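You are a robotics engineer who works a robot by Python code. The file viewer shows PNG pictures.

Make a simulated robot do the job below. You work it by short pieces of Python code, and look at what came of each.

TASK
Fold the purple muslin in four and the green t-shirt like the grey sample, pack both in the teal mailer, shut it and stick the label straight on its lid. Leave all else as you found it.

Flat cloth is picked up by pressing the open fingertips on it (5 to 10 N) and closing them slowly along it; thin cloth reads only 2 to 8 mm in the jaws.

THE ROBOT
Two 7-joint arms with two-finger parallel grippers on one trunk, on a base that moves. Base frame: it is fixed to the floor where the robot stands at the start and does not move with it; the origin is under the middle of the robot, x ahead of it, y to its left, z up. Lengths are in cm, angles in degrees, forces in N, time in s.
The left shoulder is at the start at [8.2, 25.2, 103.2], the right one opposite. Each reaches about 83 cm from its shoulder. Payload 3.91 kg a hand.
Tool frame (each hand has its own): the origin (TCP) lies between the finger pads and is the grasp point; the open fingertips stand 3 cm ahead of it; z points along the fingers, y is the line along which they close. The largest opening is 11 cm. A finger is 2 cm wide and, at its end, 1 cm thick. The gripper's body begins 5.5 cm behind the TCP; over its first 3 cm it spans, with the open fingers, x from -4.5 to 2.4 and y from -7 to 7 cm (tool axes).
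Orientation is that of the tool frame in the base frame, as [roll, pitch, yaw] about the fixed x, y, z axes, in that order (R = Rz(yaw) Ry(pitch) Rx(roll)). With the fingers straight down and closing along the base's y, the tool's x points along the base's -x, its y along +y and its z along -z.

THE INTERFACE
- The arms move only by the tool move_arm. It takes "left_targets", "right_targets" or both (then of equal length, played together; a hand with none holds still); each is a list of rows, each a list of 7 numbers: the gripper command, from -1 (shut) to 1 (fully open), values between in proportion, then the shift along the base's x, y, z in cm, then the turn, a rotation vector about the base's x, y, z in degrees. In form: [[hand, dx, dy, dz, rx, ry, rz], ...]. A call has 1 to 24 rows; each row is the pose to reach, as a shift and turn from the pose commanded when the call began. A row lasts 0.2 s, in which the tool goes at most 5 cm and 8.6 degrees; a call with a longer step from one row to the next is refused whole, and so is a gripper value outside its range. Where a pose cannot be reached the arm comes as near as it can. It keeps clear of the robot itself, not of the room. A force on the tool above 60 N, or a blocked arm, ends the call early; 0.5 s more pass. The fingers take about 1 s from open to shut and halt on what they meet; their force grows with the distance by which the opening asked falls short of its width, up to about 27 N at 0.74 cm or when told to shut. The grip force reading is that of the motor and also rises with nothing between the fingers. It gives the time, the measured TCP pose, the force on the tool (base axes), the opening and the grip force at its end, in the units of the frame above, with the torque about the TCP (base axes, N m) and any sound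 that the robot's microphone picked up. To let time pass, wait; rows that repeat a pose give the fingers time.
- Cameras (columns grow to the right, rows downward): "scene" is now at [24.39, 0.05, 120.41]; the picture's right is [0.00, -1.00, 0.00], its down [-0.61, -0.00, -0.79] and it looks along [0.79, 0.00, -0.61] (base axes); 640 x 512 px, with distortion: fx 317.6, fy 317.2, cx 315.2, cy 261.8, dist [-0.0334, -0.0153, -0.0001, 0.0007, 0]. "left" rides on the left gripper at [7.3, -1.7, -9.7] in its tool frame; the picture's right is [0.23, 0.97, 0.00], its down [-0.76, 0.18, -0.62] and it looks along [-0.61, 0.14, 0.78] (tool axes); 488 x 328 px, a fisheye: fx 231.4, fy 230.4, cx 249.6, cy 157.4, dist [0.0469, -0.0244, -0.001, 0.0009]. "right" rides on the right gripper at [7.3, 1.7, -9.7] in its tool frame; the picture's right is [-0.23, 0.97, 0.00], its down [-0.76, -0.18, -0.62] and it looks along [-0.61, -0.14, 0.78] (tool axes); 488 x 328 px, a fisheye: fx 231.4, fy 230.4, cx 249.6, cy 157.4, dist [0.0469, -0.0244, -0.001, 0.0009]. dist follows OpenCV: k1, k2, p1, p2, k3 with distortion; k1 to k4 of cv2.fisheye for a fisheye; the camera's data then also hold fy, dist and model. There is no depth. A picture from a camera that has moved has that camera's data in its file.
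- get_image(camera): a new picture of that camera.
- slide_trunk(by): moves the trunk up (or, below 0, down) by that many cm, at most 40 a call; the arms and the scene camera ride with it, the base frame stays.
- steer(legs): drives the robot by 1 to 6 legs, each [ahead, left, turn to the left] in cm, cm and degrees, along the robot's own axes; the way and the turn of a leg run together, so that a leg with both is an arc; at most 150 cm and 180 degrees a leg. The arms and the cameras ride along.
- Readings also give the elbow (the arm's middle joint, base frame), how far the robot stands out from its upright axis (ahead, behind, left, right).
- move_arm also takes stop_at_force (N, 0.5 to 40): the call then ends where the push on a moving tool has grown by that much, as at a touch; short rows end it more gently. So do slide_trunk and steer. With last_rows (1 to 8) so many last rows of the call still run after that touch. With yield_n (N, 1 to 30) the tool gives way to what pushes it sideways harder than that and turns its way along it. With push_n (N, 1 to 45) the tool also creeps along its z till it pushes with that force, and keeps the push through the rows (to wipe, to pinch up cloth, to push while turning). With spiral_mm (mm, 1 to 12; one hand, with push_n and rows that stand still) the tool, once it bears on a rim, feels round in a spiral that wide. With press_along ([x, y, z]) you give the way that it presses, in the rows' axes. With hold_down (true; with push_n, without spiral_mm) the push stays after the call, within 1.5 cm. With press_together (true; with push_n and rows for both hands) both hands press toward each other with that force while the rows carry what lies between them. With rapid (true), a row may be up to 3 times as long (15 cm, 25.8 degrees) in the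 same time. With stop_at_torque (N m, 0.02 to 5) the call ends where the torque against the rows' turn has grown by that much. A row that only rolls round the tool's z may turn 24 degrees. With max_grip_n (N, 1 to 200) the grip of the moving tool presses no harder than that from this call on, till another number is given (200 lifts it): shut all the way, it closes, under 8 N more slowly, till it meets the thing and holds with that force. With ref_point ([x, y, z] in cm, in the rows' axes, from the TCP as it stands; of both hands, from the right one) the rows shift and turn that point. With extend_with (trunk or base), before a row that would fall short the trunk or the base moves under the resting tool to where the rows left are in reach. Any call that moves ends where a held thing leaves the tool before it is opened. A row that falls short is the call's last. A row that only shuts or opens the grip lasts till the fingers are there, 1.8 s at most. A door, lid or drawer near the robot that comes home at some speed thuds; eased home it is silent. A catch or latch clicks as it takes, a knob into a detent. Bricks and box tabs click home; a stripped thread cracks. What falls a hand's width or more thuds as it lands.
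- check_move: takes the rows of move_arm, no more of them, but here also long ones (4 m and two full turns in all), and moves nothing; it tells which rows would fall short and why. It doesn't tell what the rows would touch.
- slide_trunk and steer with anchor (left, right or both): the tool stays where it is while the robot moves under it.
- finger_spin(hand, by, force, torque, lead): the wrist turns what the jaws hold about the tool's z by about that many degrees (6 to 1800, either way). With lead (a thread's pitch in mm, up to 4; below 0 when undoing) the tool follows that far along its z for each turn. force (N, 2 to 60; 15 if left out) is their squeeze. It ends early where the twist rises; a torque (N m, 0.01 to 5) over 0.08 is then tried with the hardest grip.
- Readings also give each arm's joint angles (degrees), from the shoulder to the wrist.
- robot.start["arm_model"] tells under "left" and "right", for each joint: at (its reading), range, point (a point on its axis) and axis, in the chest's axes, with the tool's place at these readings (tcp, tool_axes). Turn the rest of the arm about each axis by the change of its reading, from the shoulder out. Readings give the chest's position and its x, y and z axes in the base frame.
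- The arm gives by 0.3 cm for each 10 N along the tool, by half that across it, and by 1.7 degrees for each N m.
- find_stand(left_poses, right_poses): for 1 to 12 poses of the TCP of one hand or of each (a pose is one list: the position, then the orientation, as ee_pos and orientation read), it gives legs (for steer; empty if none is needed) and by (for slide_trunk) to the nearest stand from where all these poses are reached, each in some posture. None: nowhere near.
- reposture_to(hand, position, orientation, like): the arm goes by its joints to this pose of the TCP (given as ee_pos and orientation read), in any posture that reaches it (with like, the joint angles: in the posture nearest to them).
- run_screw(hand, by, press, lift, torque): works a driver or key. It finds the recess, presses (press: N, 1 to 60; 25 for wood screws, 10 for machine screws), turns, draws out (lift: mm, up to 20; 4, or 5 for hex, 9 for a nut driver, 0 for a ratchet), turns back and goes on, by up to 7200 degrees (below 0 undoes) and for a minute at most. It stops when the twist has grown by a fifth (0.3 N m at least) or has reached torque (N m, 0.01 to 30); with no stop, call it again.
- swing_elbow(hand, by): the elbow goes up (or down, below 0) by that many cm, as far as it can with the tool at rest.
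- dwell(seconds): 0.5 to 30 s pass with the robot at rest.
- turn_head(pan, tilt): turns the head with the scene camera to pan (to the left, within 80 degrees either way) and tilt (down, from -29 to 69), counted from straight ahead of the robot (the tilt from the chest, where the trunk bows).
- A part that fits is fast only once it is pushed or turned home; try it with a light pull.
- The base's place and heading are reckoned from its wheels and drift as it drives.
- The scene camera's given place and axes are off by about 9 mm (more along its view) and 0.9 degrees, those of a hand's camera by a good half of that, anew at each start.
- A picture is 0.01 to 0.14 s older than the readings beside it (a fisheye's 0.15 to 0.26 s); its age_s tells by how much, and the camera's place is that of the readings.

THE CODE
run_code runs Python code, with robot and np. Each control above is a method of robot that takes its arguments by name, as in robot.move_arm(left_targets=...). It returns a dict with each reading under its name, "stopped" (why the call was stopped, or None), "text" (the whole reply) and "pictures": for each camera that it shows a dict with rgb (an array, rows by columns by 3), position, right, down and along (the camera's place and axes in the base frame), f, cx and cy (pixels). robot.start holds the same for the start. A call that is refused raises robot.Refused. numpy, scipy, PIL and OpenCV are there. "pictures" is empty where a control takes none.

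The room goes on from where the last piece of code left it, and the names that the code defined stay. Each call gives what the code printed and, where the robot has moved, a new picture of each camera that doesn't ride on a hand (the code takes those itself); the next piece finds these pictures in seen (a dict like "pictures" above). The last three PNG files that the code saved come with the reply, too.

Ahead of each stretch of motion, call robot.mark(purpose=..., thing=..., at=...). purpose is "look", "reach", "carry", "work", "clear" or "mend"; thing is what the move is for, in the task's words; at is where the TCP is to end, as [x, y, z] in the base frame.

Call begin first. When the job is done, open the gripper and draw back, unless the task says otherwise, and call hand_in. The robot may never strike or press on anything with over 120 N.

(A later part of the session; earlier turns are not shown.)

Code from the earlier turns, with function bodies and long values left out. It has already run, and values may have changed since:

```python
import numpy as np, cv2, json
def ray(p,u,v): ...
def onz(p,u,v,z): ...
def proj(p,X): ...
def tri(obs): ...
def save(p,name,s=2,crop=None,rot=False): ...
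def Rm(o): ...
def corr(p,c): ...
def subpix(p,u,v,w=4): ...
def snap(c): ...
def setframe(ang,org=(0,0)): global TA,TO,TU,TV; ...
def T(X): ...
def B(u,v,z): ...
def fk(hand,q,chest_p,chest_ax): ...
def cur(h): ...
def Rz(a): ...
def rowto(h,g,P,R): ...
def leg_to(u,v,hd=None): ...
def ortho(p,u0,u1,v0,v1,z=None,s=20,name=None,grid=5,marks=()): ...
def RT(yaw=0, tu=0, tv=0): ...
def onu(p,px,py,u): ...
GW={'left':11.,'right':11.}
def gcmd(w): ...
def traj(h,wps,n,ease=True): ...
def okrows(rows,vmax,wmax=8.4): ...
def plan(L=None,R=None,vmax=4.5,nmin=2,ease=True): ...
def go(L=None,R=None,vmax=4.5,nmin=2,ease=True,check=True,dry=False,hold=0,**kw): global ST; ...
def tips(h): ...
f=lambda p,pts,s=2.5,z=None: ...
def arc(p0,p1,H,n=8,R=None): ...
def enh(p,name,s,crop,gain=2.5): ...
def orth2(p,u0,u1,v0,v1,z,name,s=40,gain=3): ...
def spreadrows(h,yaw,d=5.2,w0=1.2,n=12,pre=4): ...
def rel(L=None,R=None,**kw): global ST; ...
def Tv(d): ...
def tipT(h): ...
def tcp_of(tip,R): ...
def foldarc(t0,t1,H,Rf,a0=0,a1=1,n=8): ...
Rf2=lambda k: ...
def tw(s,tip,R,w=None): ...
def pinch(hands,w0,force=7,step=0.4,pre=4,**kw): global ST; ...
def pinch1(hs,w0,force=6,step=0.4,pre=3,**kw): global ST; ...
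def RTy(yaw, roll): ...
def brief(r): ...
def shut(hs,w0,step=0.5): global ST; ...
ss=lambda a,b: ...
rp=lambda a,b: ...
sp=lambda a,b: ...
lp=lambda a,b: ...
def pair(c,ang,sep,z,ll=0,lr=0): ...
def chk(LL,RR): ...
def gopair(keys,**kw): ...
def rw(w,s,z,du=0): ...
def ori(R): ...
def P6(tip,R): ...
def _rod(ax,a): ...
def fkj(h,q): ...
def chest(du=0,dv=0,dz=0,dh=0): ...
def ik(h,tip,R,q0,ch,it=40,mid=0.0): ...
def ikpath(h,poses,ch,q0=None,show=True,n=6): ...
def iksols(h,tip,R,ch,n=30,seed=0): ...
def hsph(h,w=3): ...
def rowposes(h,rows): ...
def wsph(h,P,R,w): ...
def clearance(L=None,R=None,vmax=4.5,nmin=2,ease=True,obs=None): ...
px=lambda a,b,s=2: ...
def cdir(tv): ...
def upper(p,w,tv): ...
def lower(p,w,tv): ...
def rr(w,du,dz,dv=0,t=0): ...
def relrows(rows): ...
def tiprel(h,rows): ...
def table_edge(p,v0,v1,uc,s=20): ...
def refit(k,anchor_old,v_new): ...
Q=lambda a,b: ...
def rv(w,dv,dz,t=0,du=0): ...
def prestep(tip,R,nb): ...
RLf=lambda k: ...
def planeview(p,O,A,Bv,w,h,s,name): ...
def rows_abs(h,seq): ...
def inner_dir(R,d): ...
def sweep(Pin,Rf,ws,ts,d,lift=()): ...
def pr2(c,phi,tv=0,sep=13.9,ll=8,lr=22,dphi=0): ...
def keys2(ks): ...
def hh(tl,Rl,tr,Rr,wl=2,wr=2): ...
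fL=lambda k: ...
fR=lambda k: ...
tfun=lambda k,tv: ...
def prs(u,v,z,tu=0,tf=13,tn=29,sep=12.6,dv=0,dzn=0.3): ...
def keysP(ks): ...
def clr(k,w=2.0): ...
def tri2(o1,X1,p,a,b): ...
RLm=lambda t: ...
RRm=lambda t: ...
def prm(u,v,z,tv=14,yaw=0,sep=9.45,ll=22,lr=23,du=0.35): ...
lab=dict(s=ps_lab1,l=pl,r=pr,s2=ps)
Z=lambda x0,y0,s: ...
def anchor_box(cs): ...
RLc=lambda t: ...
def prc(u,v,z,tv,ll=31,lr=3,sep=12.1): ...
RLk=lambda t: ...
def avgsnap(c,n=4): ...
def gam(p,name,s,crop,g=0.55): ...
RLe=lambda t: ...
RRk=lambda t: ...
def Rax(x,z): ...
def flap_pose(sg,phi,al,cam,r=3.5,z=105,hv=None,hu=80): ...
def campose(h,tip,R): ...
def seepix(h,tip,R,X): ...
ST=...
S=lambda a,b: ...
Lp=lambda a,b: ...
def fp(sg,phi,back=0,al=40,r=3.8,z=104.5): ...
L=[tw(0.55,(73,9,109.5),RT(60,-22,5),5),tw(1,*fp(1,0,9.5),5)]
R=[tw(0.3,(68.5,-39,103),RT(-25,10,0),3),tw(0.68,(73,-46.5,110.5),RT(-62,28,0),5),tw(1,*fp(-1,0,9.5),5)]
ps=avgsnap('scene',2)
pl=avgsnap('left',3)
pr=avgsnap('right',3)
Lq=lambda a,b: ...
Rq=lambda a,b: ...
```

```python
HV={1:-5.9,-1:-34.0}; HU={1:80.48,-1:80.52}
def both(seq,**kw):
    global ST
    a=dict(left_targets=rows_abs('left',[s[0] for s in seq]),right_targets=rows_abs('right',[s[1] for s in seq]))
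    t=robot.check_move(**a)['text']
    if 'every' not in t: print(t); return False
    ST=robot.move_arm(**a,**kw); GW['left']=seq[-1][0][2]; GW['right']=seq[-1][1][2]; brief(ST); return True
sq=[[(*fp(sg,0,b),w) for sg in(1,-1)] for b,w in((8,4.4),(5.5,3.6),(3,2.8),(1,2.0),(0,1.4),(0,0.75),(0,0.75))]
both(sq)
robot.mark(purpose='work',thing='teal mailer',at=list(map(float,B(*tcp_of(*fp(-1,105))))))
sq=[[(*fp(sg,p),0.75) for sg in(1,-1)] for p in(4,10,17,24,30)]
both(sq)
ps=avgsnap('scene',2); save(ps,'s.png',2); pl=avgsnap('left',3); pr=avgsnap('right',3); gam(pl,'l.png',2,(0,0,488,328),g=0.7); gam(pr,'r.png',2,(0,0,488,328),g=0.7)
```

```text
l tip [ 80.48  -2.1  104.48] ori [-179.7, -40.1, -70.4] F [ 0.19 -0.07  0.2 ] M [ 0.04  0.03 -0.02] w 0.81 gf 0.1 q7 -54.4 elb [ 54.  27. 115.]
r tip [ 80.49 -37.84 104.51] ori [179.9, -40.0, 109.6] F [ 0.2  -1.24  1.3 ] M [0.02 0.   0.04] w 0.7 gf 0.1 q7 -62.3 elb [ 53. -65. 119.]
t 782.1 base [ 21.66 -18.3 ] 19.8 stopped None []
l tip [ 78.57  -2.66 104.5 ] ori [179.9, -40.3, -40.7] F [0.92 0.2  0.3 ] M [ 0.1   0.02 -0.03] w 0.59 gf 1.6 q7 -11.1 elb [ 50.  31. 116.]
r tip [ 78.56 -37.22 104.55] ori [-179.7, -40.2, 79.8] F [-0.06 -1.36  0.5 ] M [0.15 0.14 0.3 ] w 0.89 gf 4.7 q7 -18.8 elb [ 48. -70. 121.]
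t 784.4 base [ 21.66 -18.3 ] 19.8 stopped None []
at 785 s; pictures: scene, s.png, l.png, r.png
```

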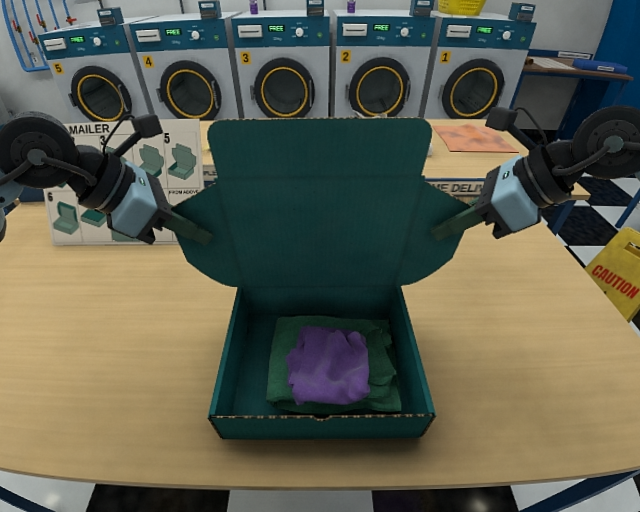

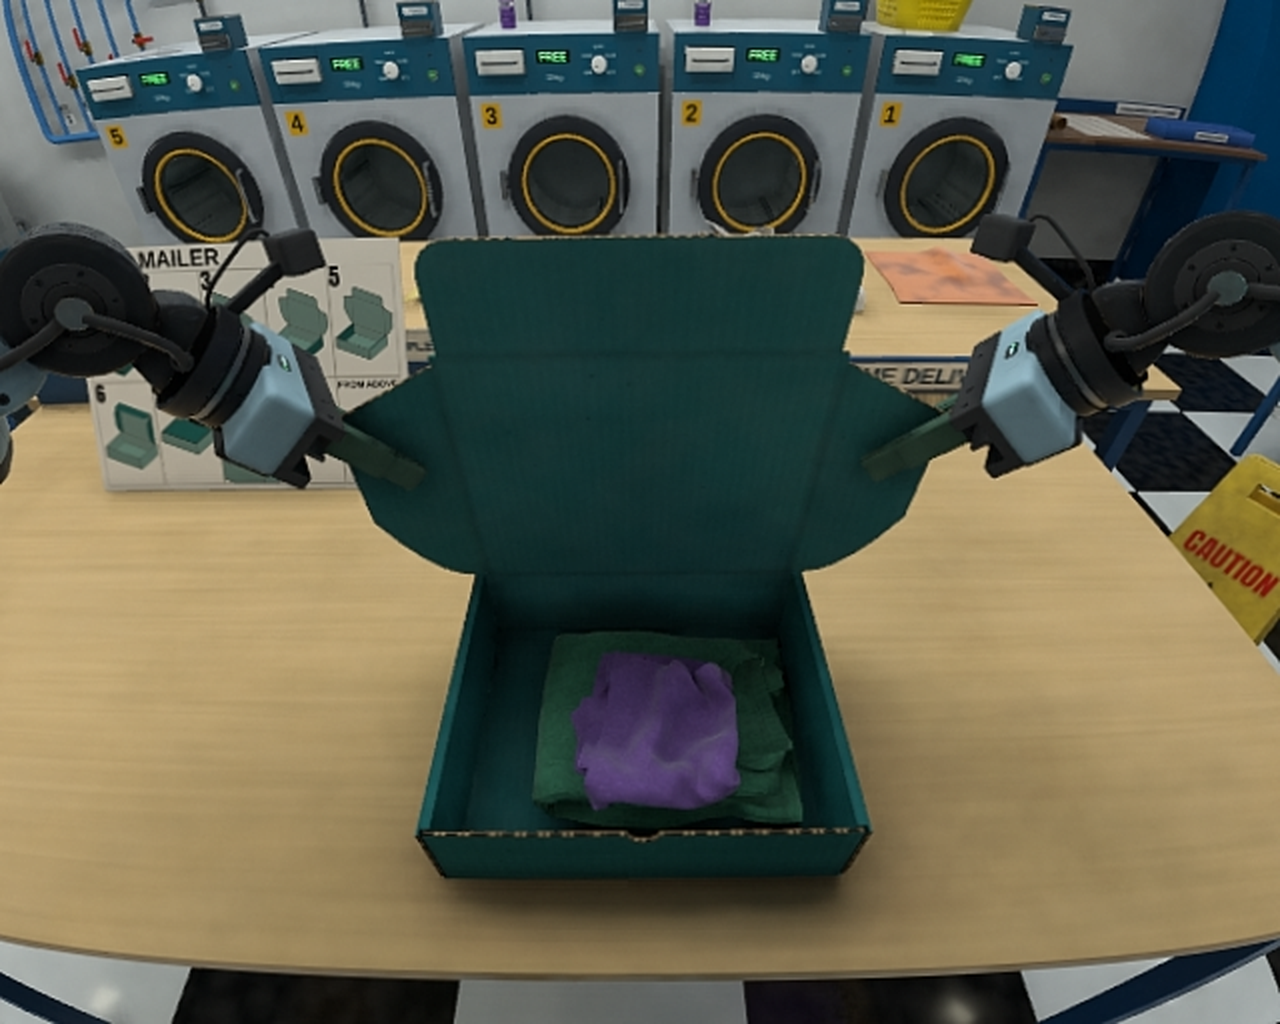

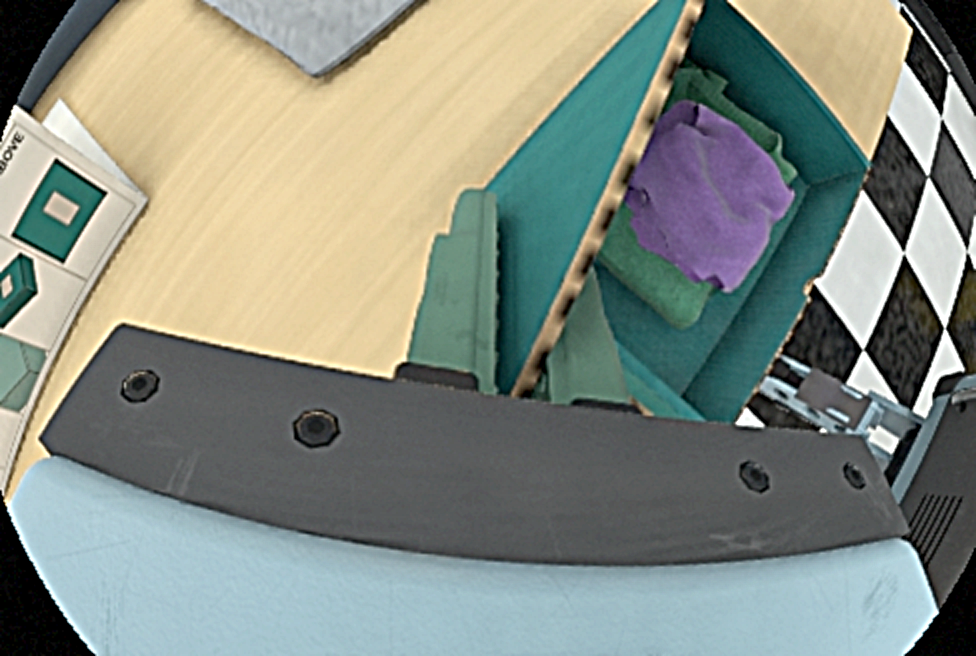

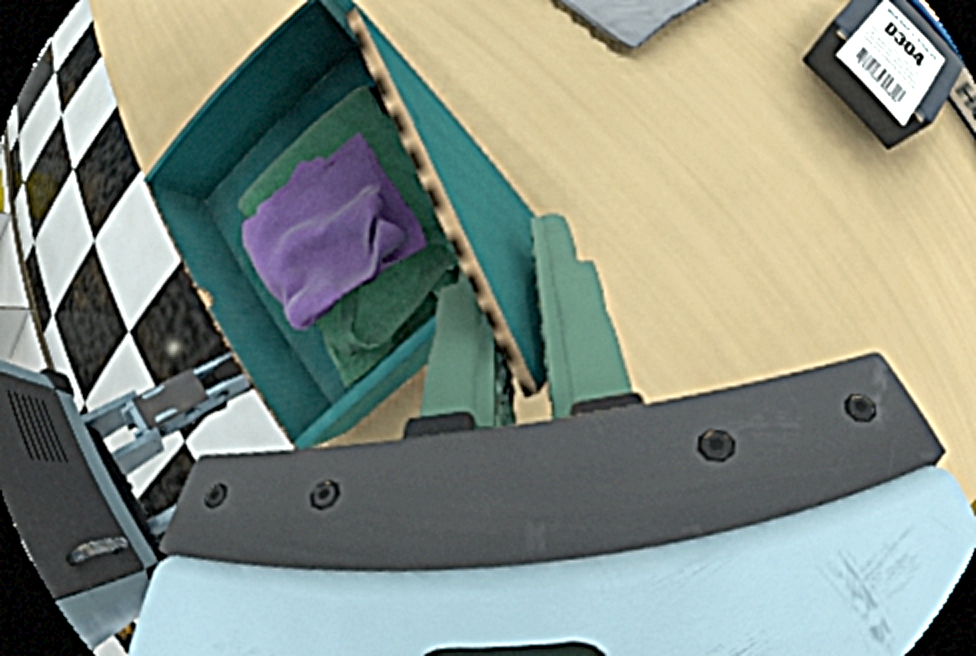

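```python
cp=[(417,831),(873,830),(474,574),(803,572)]
cs=np.array(f(ps,cp,2,z=90.6)); print(cs.round(2))
def lidang(p,pix,Ldist,hu,hz=90.7):
    o,d=ray(p,*pix); o=T(o); d=Tv(d); best=None
    for a in np.arange(-20,95,0.1):
        X=np.array([hu-Ldist*np.sin(np.radians(a)),hz+Ldist*np.cos(np.radians(a))]); t=np.array([d[0],d[2]]); t/=np.linalg.norm(t); r=X-o[[0,2]]; e=abs(r[0]*t[1]-r[1]*t[0])
        if best is None or e<best[0]: best=(e,a)
    return round(best[1],1)
hu=cs[2:,0].mean()
print('before',lidang(lab['s3'],px(640,218),30.3,80.1),lidang(lab['s3'],px(640,340),22.8,80.1),'now',lidang(ps,px(640,237),30.3,hu),lidang(ps,px(640,354),22.8,hu))
for n,a in(('Llow',(374,523)),('Rlow',(906,515)),('Rtop',(945,410))): print(n,[onu(ps,*px(*a),u).round(1) for u in(75,76.5,78)])
gam(ps,'s.png',4,(150,95,490,310),g=0.55)
```

```text
[[ 57.74  -4.69  90.6 ]
 [ 57.79 -34.43  90.6 ]
 [ 80.73  -4.27  90.6 ]
 [ 80.87 -34.29  90.6 ]]
before -0.8 0.0 now 4.8 5.1
Llow [array([ 75. ,  -0. , 102.1]), array([ 76.5,   0.8, 100.8]), array([78. ,  1.7, 99.4])]
Rlow [array([ 75. , -38.4, 102.8]), array([ 76.5, -39.3, 101.4]), array([ 78. , -40.1, 100.1])]
Rtop [array([ 75. , -38.4, 111.5]), array([ 76.5, -39.2, 110.6]), array([ 78. , -40.1, 109.6])]
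at 785 s; pictures: s.png
```

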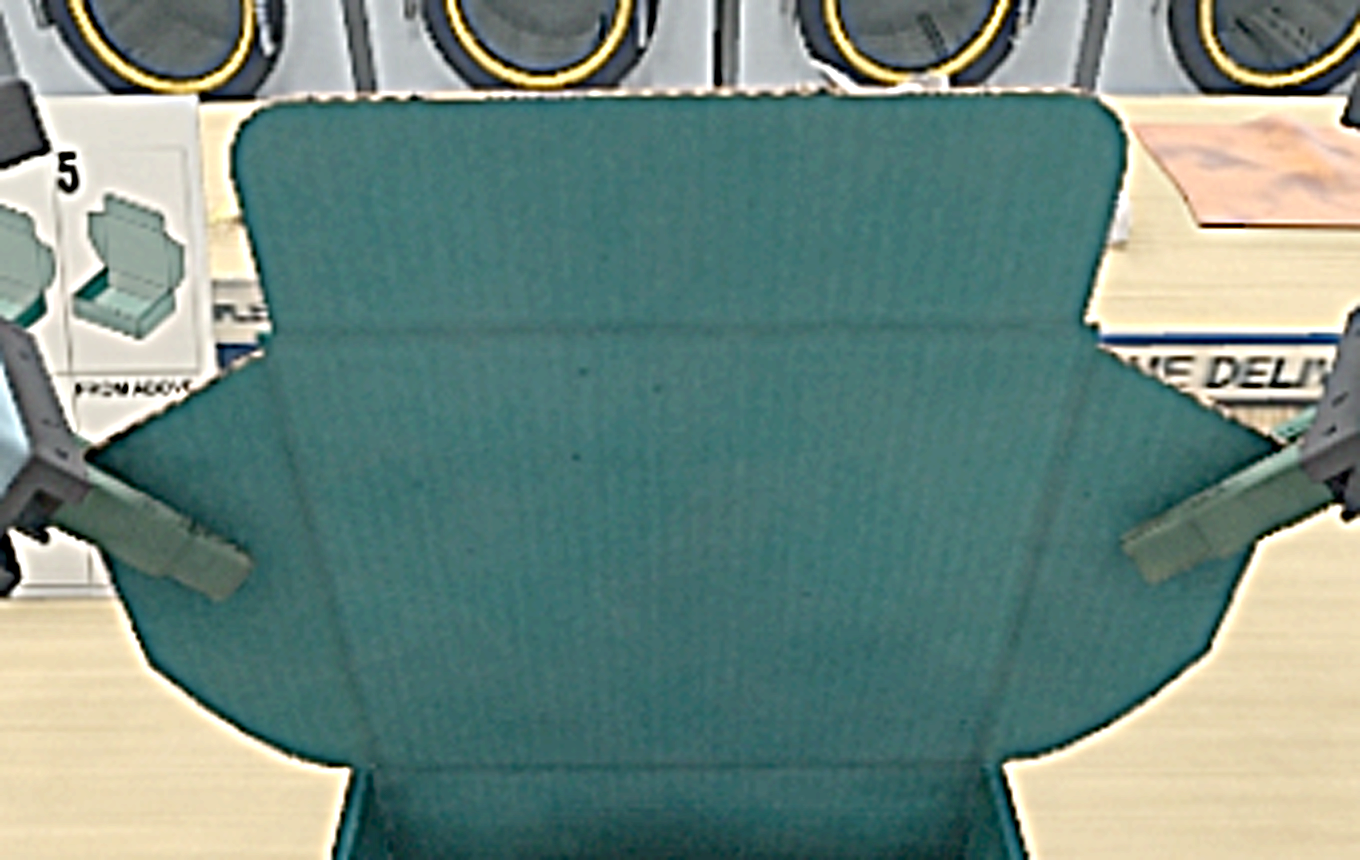

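```python
HU={1:80.1,-1:80.15}
sq=[[(*fp(sg,p),0.7) for sg in(1,-1)] for p in(35,42,50,58,65,70)]
both(sq)
ps=avgsnap('scene',2); save(ps,'s.png',2); pl=avgsnap('left',2); pr=avgsnap('right',2); gam(pl,'l.png',2,(0,0,488,328),g=0.7); gam(pr,'r.png',2,(0,0,488,328),g=0.7)
```

```text
l tip [ 76.57  -4.39 104.53] ori [180.0, -40.1, 0.1] F [ 0.42  2.08 -0.9 ] M [ 0.02  0.02 -0.04] w 0.7 gf 1.1 q7 58.2 elb [ 52.  29. 118.]
r tip [ 76.69 -35.45 104.51] ori [179.5, -39.9, 39.5] F [ 1.37 -2.72  0.6 ] M [0.06 0.12 0.11] w 0.74 gf 1.6 q7 60.8 elb [ 49. -67. 125.]
t 786.4 base [ 21.66 -18.3 ] 19.8 stopped stopped in row 6 (right hand): the held thing left the tool; the commanded pose is now the measured one ['stopped in row 6 (right hand): the held thing left the tool; the commanded pose is now the measured one']
at 787 s; pictures: scene, s.png, l.png, r.png
```

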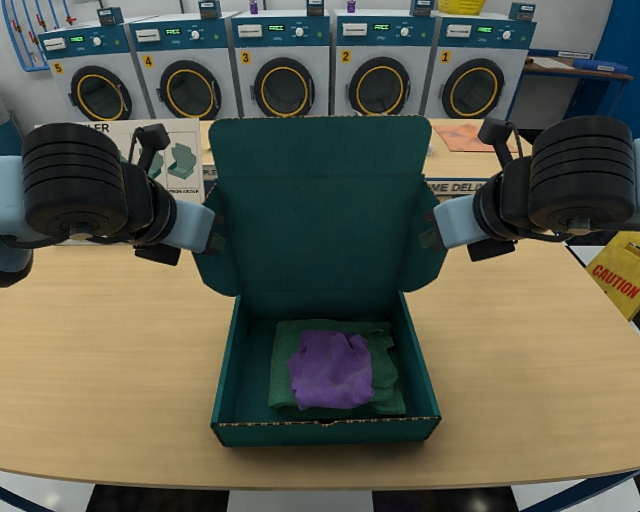

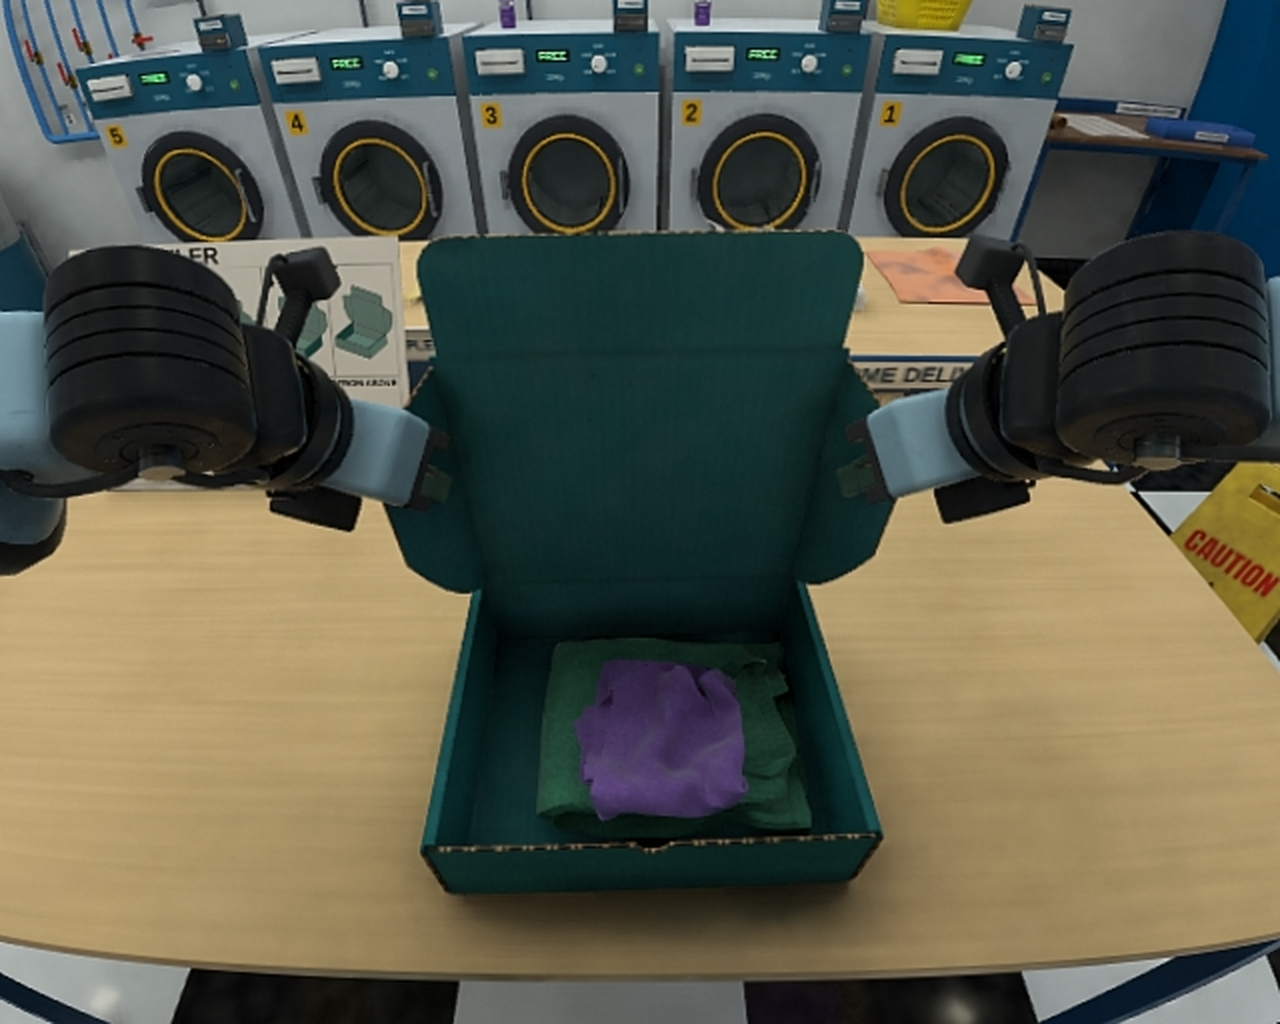

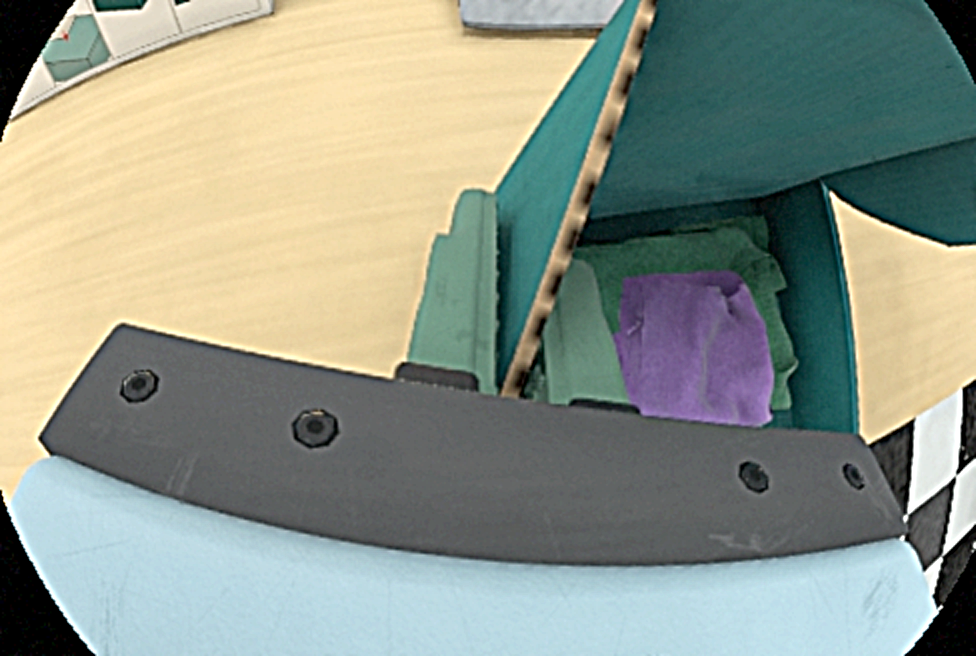

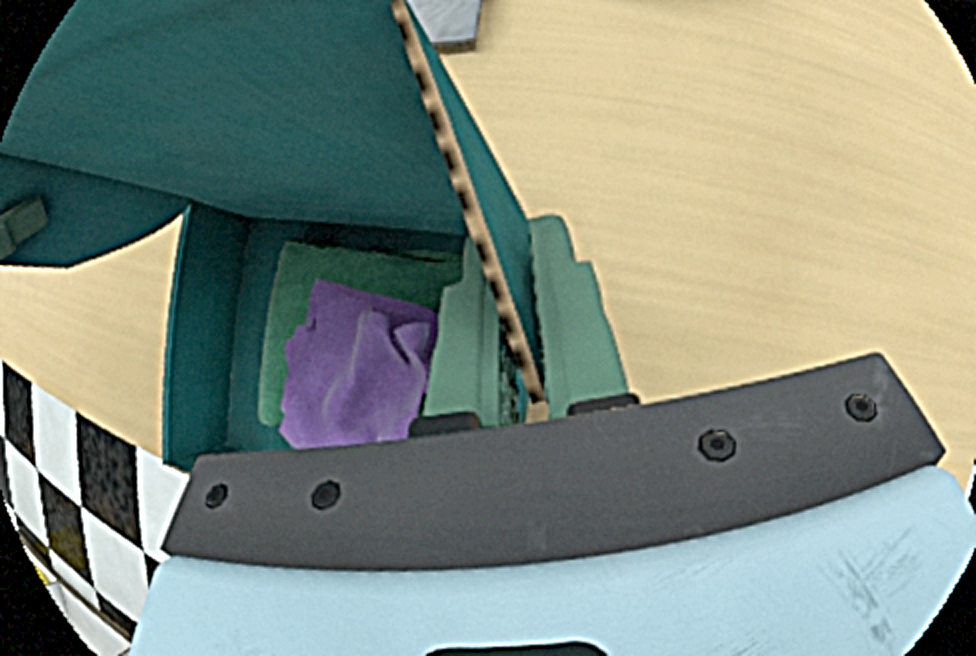

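```python
HU={1:79.9,-1:80.1}; HV={1:-5.95,-1:-34.0}
sq=[[(*fp(sg,p,z=104.4),0.7) for sg in(1,-1)] for p in(76,83,91,98,104,108)]
both(sq)
ps=avgsnap('scene',2); save(ps,'s.png',2); pl=avgsnap('left',2); pr=avgsnap('right',2); gam(pl,'l.png',2,(0,0,488,328),g=0.7); gam(pr,'r.png',2,(0,0,488,328),g=0.7)
```

```text
l tip [ 76.24  -7.09 104.43] ori [179.4, -40.1, 38.1] F [ 0.61  2.01 -0.8 ] M [ 0.02 -0.01  0.04] w 0.7 gf 1.3 q7 100.2 elb [ 58.  19. 120.]
r tip [ 76.42 -32.85 104.44] ori [180.0, -39.9, 1.8] F [ 0.81 -1.88  0.3 ] M [0.07 0.09 0.03] w 0.74 gf 0.8 q7 105.4 elb [ 55. -58. 128.]
t 788.2 base [ 21.66 -18.3 ] 19.8 stopped None []
at 788 s; pictures: scene, s.png, l.png, r.png
```

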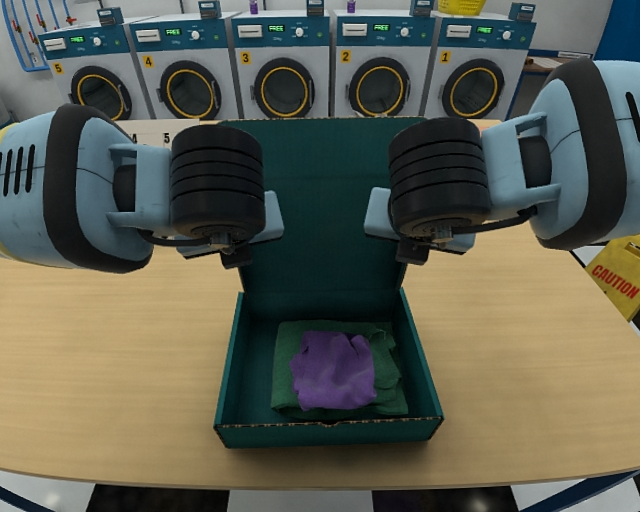

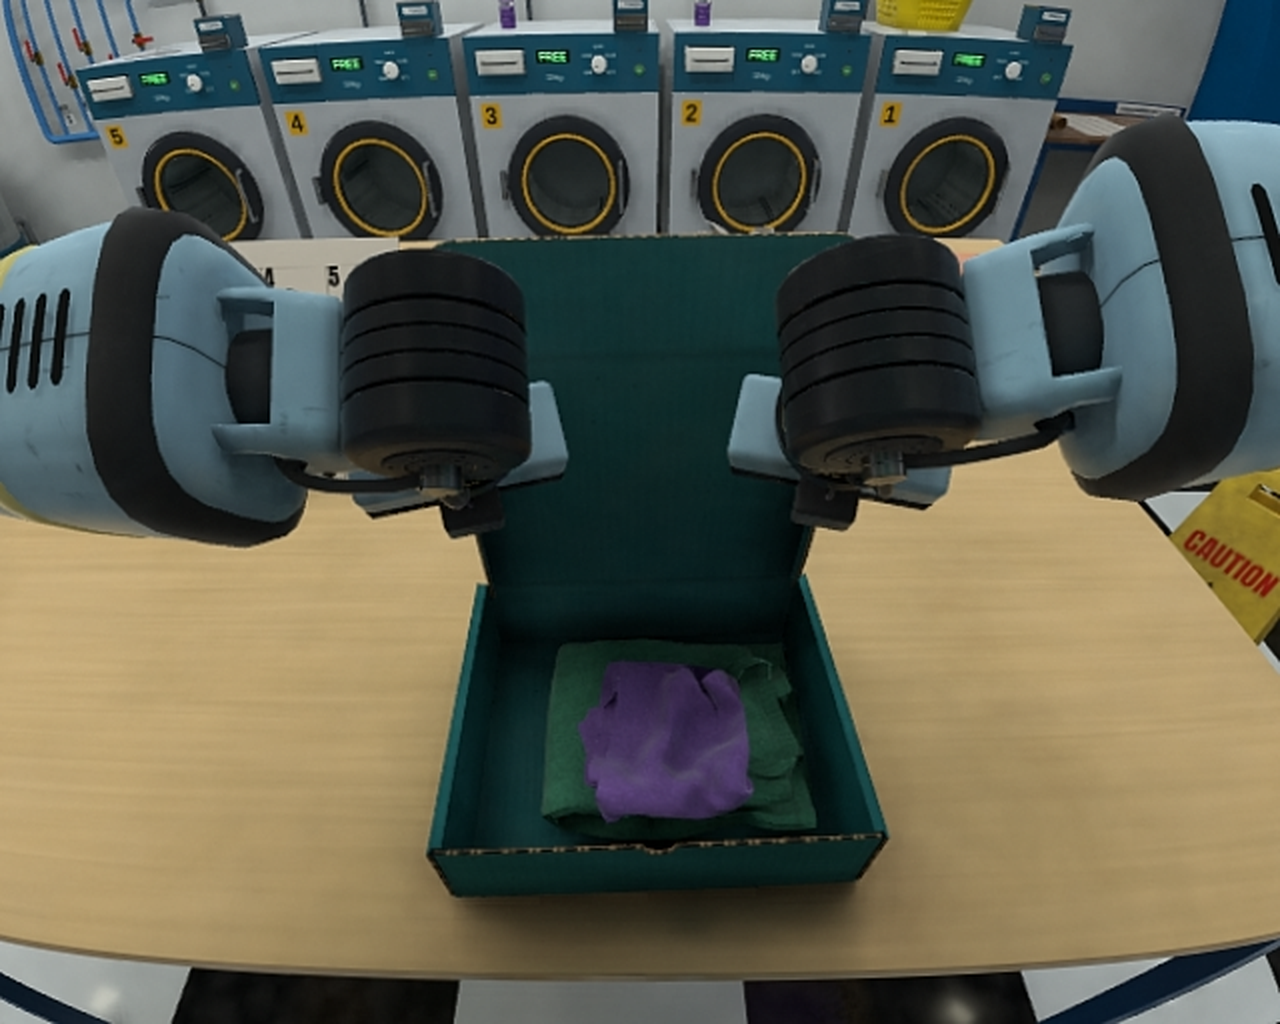

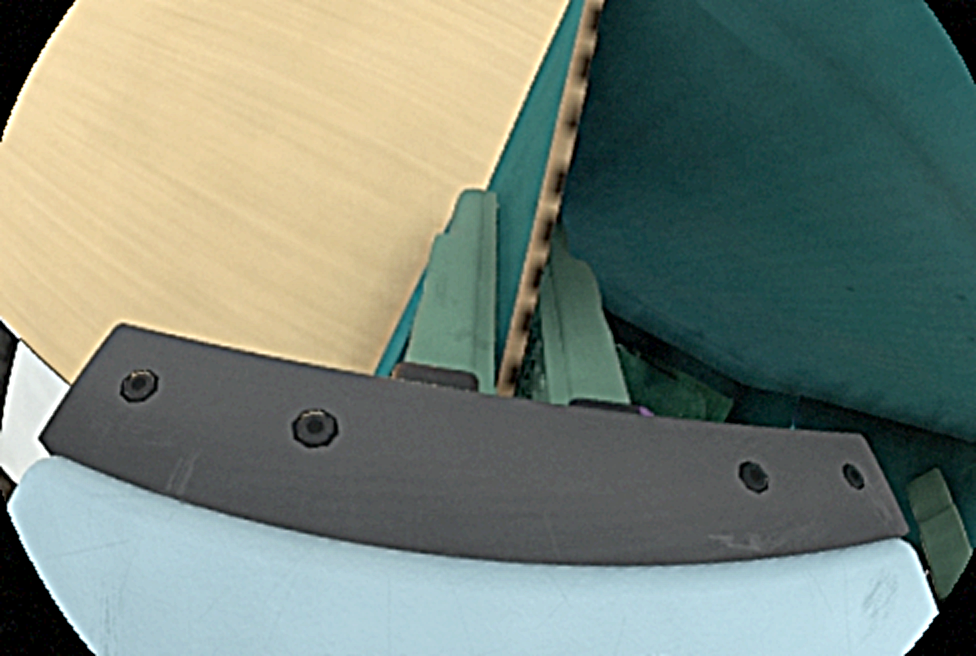

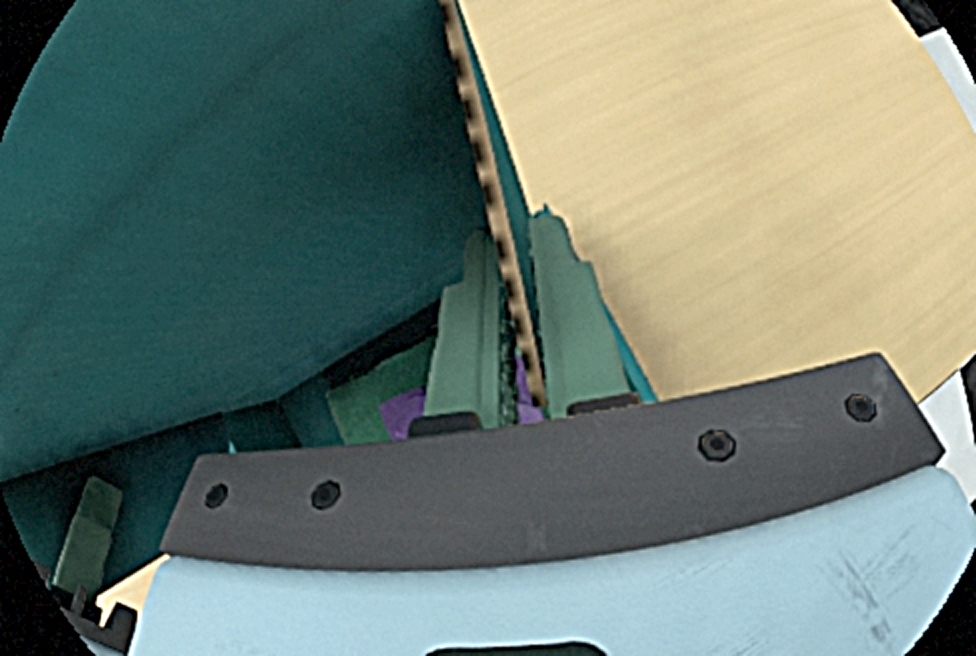

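```python
rel(L=[(5,0,0,0)],R=[(5,0,0,0)])
ps=avgsnap('scene',2); save(ps,'s.png',2); pl=avgsnap('left',2); pr=avgsnap('right',2); gam(pl,'l.png',2,(0,0,488,328),g=0.7); gam(pr,'r.png',2,(0,0,488,328),g=0.7)
```

```text
l tip [ 76.28  -7.19 104.44] ori [-180.0, -40.0, 37.6] F [ 0.87  0.65 -0.1 ] M [0.04 0.05 0.02] w 4.96 gf 0.1 q7 99.9 elb [ 58.  19. 120.]
r tip [ 76.46 -32.87 104.43] ori [-179.9, -40.0, 1.9] F [ 1.02 -1.32  0.1 ] M [0.04 0.09 0.03] w 5.03 gf 0.5 q7 105.4 elb [ 55. -58. 128.]
t 789.1 base [ 21.66 -18.3 ] 19.8 stopped None []
at 789 s; pictures: scene, s.png, l.png, r.png
```

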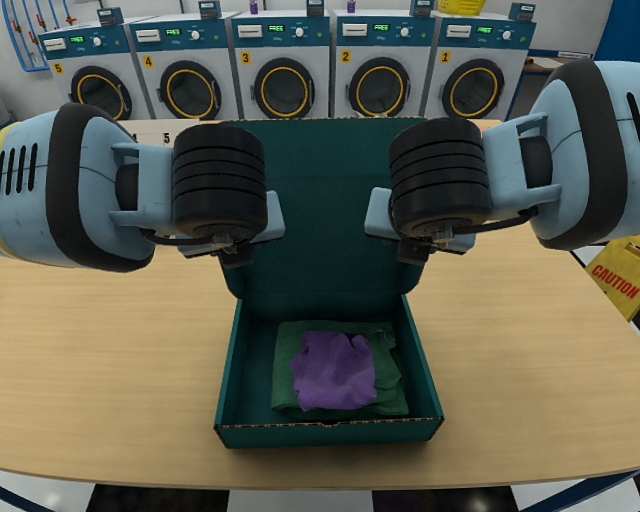

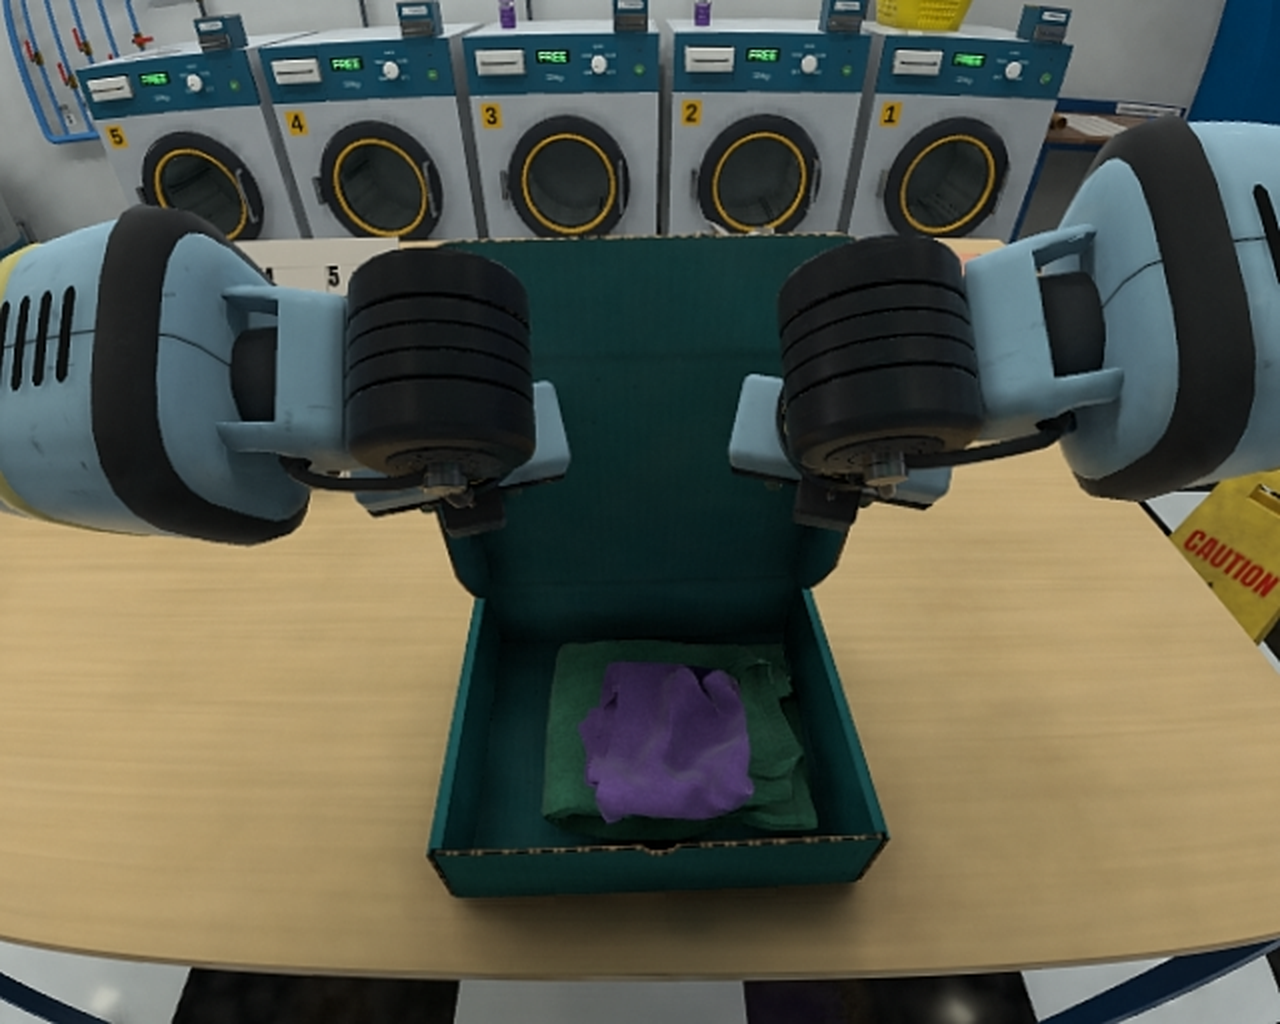

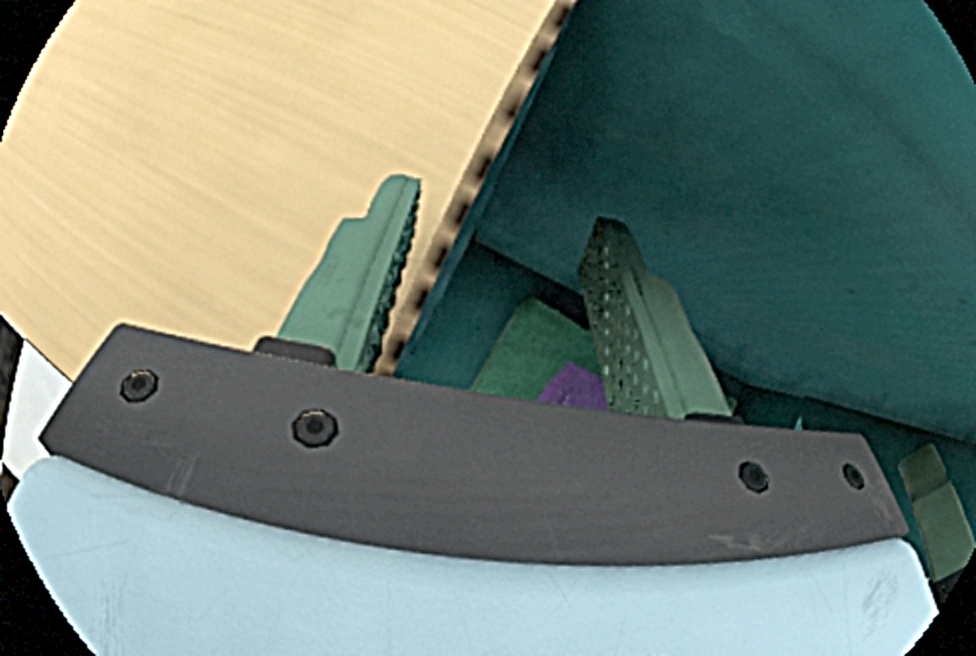

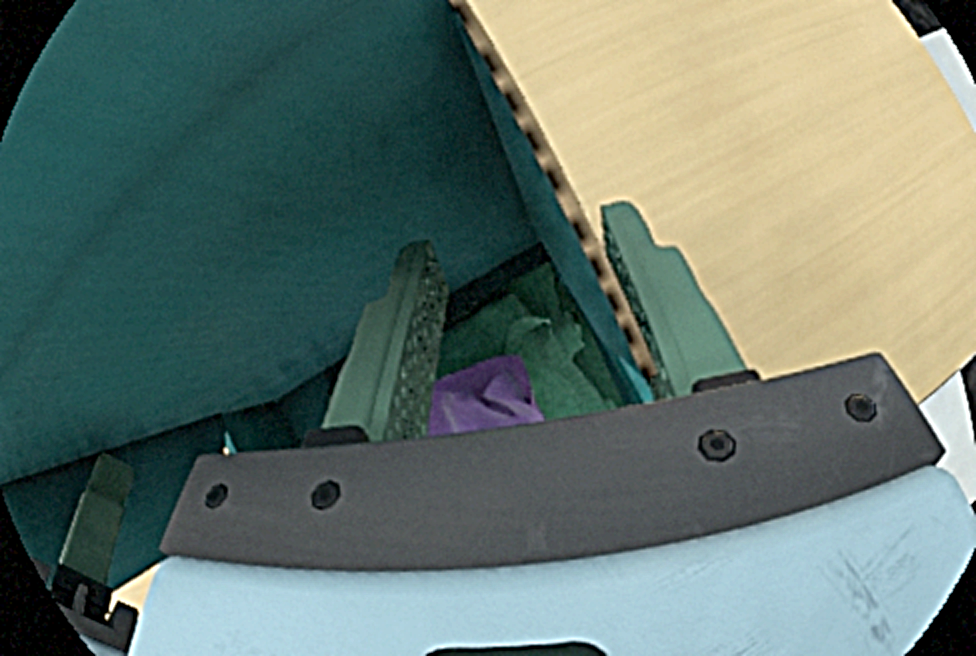

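```python
cp=[(428,852),(889,833),(478,583),(806,575)]
cs=np.array(f(ps,cp,2,z=90.6)); print(cs.round(2), 'rot',np.degrees(np.arctan2(cs[1,0]-cs[0,0],cs[0,1]-cs[1,1])))
hu=cs[2:,0].mean(); print(hu,lidang(ps,px(640,237),30.3,hu),lidang(ps,px(640,354),22.8,hu))
# hinge line of each flap as its own hand camera sees it: foot of the crease
print('L foot',T(onz(pl,*px(475,240),90.8)).round(2),'R foot',T(onz(pr,*px(541,242),90.8)).round(2))
print('L top edge',[T(onz(pl,*px(*a),z)).round(2) for a,z in(((568,3),112),((385,370),110.3))],'R top edge',[T(onz(pr,*px(*a),z)).round(2) for a,z in(((457,3),112),((645,372),110.1))])
gam(pl,'l.png',4,(150,0,350,200),g=0.5); gam(pr,'r.png',4,(180,0,380,210),g=0.5)
```

```text
[[ 56.43  -5.74  90.6 ]
 [ 57.58 -35.41  90.6 ]
 [ 79.6   -4.86  90.6 ]
 [ 80.47 -34.48  90.6 ]] rot 2.2277447000829724
80.03825221265103 3.8 3.6
L foot [77.96 -6.82 90.8 ] R foot [ 78.88 -33.96  90.8 ]
L top edge [array([ 77.51,  -6.21, 112.  ]), array([ 71.7 ,  -6.47, 110.3 ])] R top edge [array([ 79.39, -34.05, 112.  ]), array([ 72.45, -33.84, 110.1 ])]
at 789 s; pictures: l.png, r.png
```

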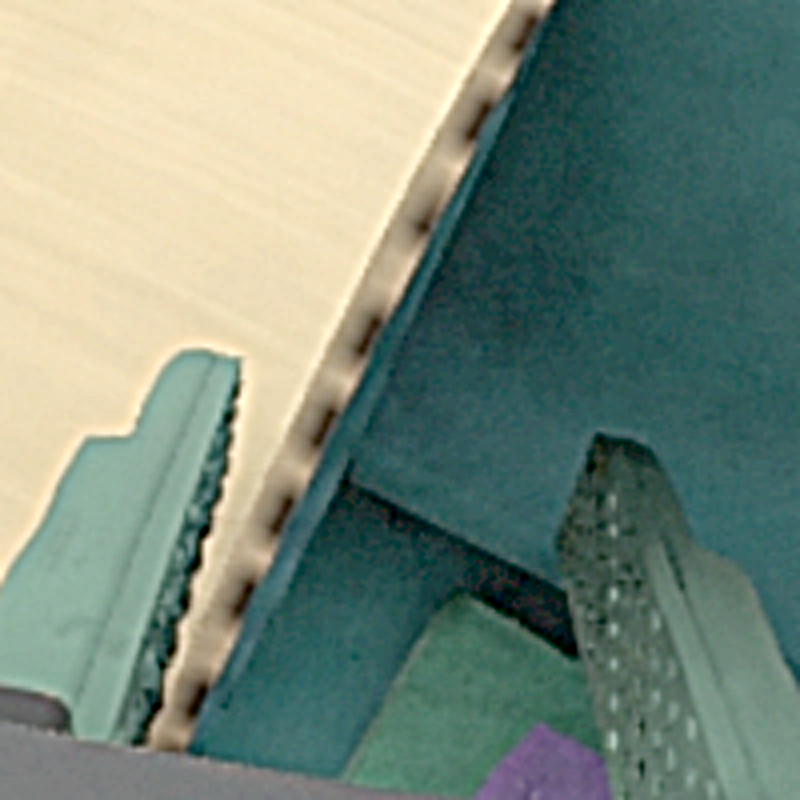

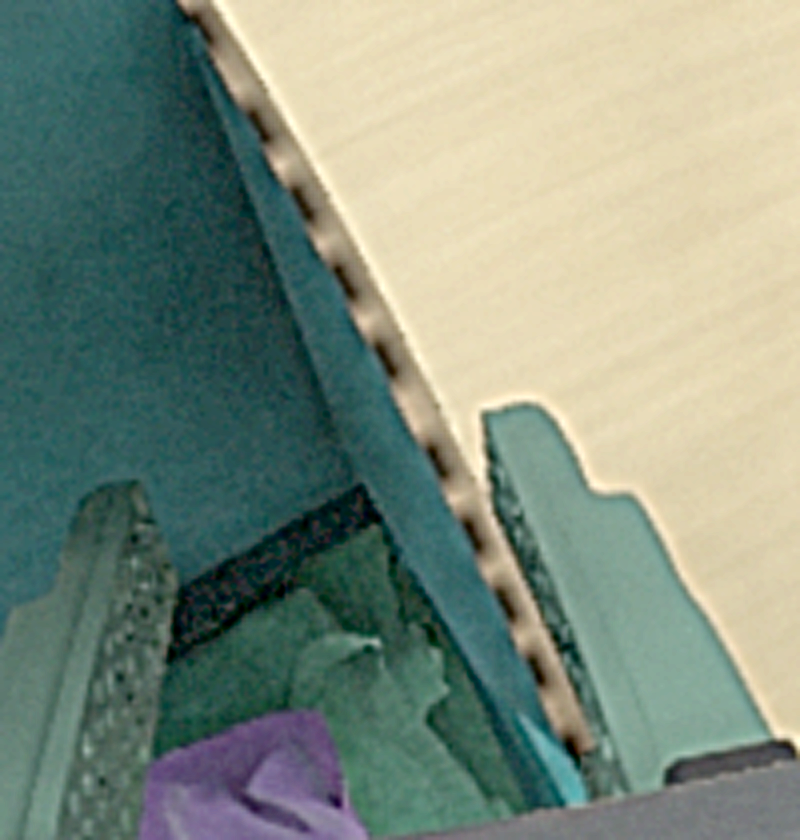

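```python
HH={1:np.array([78.85,-6.15]),-1:np.array([79.8,-34.05])}; BR=2.2
def pushp(sg,psi,th,w,rc=4.6,z=105.6,al=40):
    psi=psi+sg*BR; th=th+sg*BR
    e=lambda a:np.array([-np.sin(np.radians(a)),sg*np.cos(np.radians(a)),0]); n=lambda a:e(a+90)
    Q=np.array([*HH[sg],z])+rc*e(psi)-0.15*n(psi)
    return Q+0.77*e(th)+w/2*n(th),flap_pose(sg,th,al,-1)[1],w
keys=[(84,104,4.4),(94,100,3.8),(102,97,3.4),(109,95,3.2),(115,93,3.1),(120,92,3.1),(122,92,3.1),(122,92,3.1)]
sq=[[pushp(sg,*k) for sg in(1,-1)] for k in keys]
for s in sq: print(s[0][0].round(1),s[1][0].round(1),round(hh(s[0][0],s[0][1],s[1][0],s[1][1],3,3),1))
both(sq)
pl=avgsnap('left',2); pr=avgsnap('right',2); gam(pl,'l.png',2,(0,0,488,328),g=0.6); gam(pr,'r.png',2,(0,0,488,328),g=0.6)
```

```text
[ 74.1  -8.  105.6] [ 75.  -32.5 105.6] 5.6
[ 73.9  -8.5 105.6] [ 74.7 -32.1 105.6] 5.9
[ 73.9  -8.9 105.6] [ 74.6 -31.7 105.6] 6.0
[ 73.9  -9.4 105.6] [ 74.7 -31.2 105.6] 5.8
[ 74.1  -9.7 105.6] [ 74.8 -30.8 105.6] 5.7
[ 74.2 -10.1 105.6] [ 74.9 -30.5 105.6] 5.3
[ 74.3 -10.2 105.6] [ 75.  -30.3 105.6] 5.1
[ 74.3 -10.2 105.6] [ 75.  -30.3 105.6] 5.1
l tip [ 74.29 -10.07 105.59] ori [-180.0, -40.2, 23.9] F [ 0.42  2.08 -1.2 ] M [0.1  0.03 0.12] w 3.15 gf 1.2 q7 93.2 elb [ 57.  20. 121.]
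r tip [ 74.91 -30.36 105.69] ori [179.6, -40.1, 19.6] F [ 0.51 -2.73  0.6 ] M [ 0.02  0.1  -0.02] w 3.18 gf 1.1 q7 92.2 elb [ 54. -60. 128.]
t 790.9 base [ 21.66 -18.3 ] 19.8 stopped None []
at 791 s; pictures: scene, l.png, r.png
```

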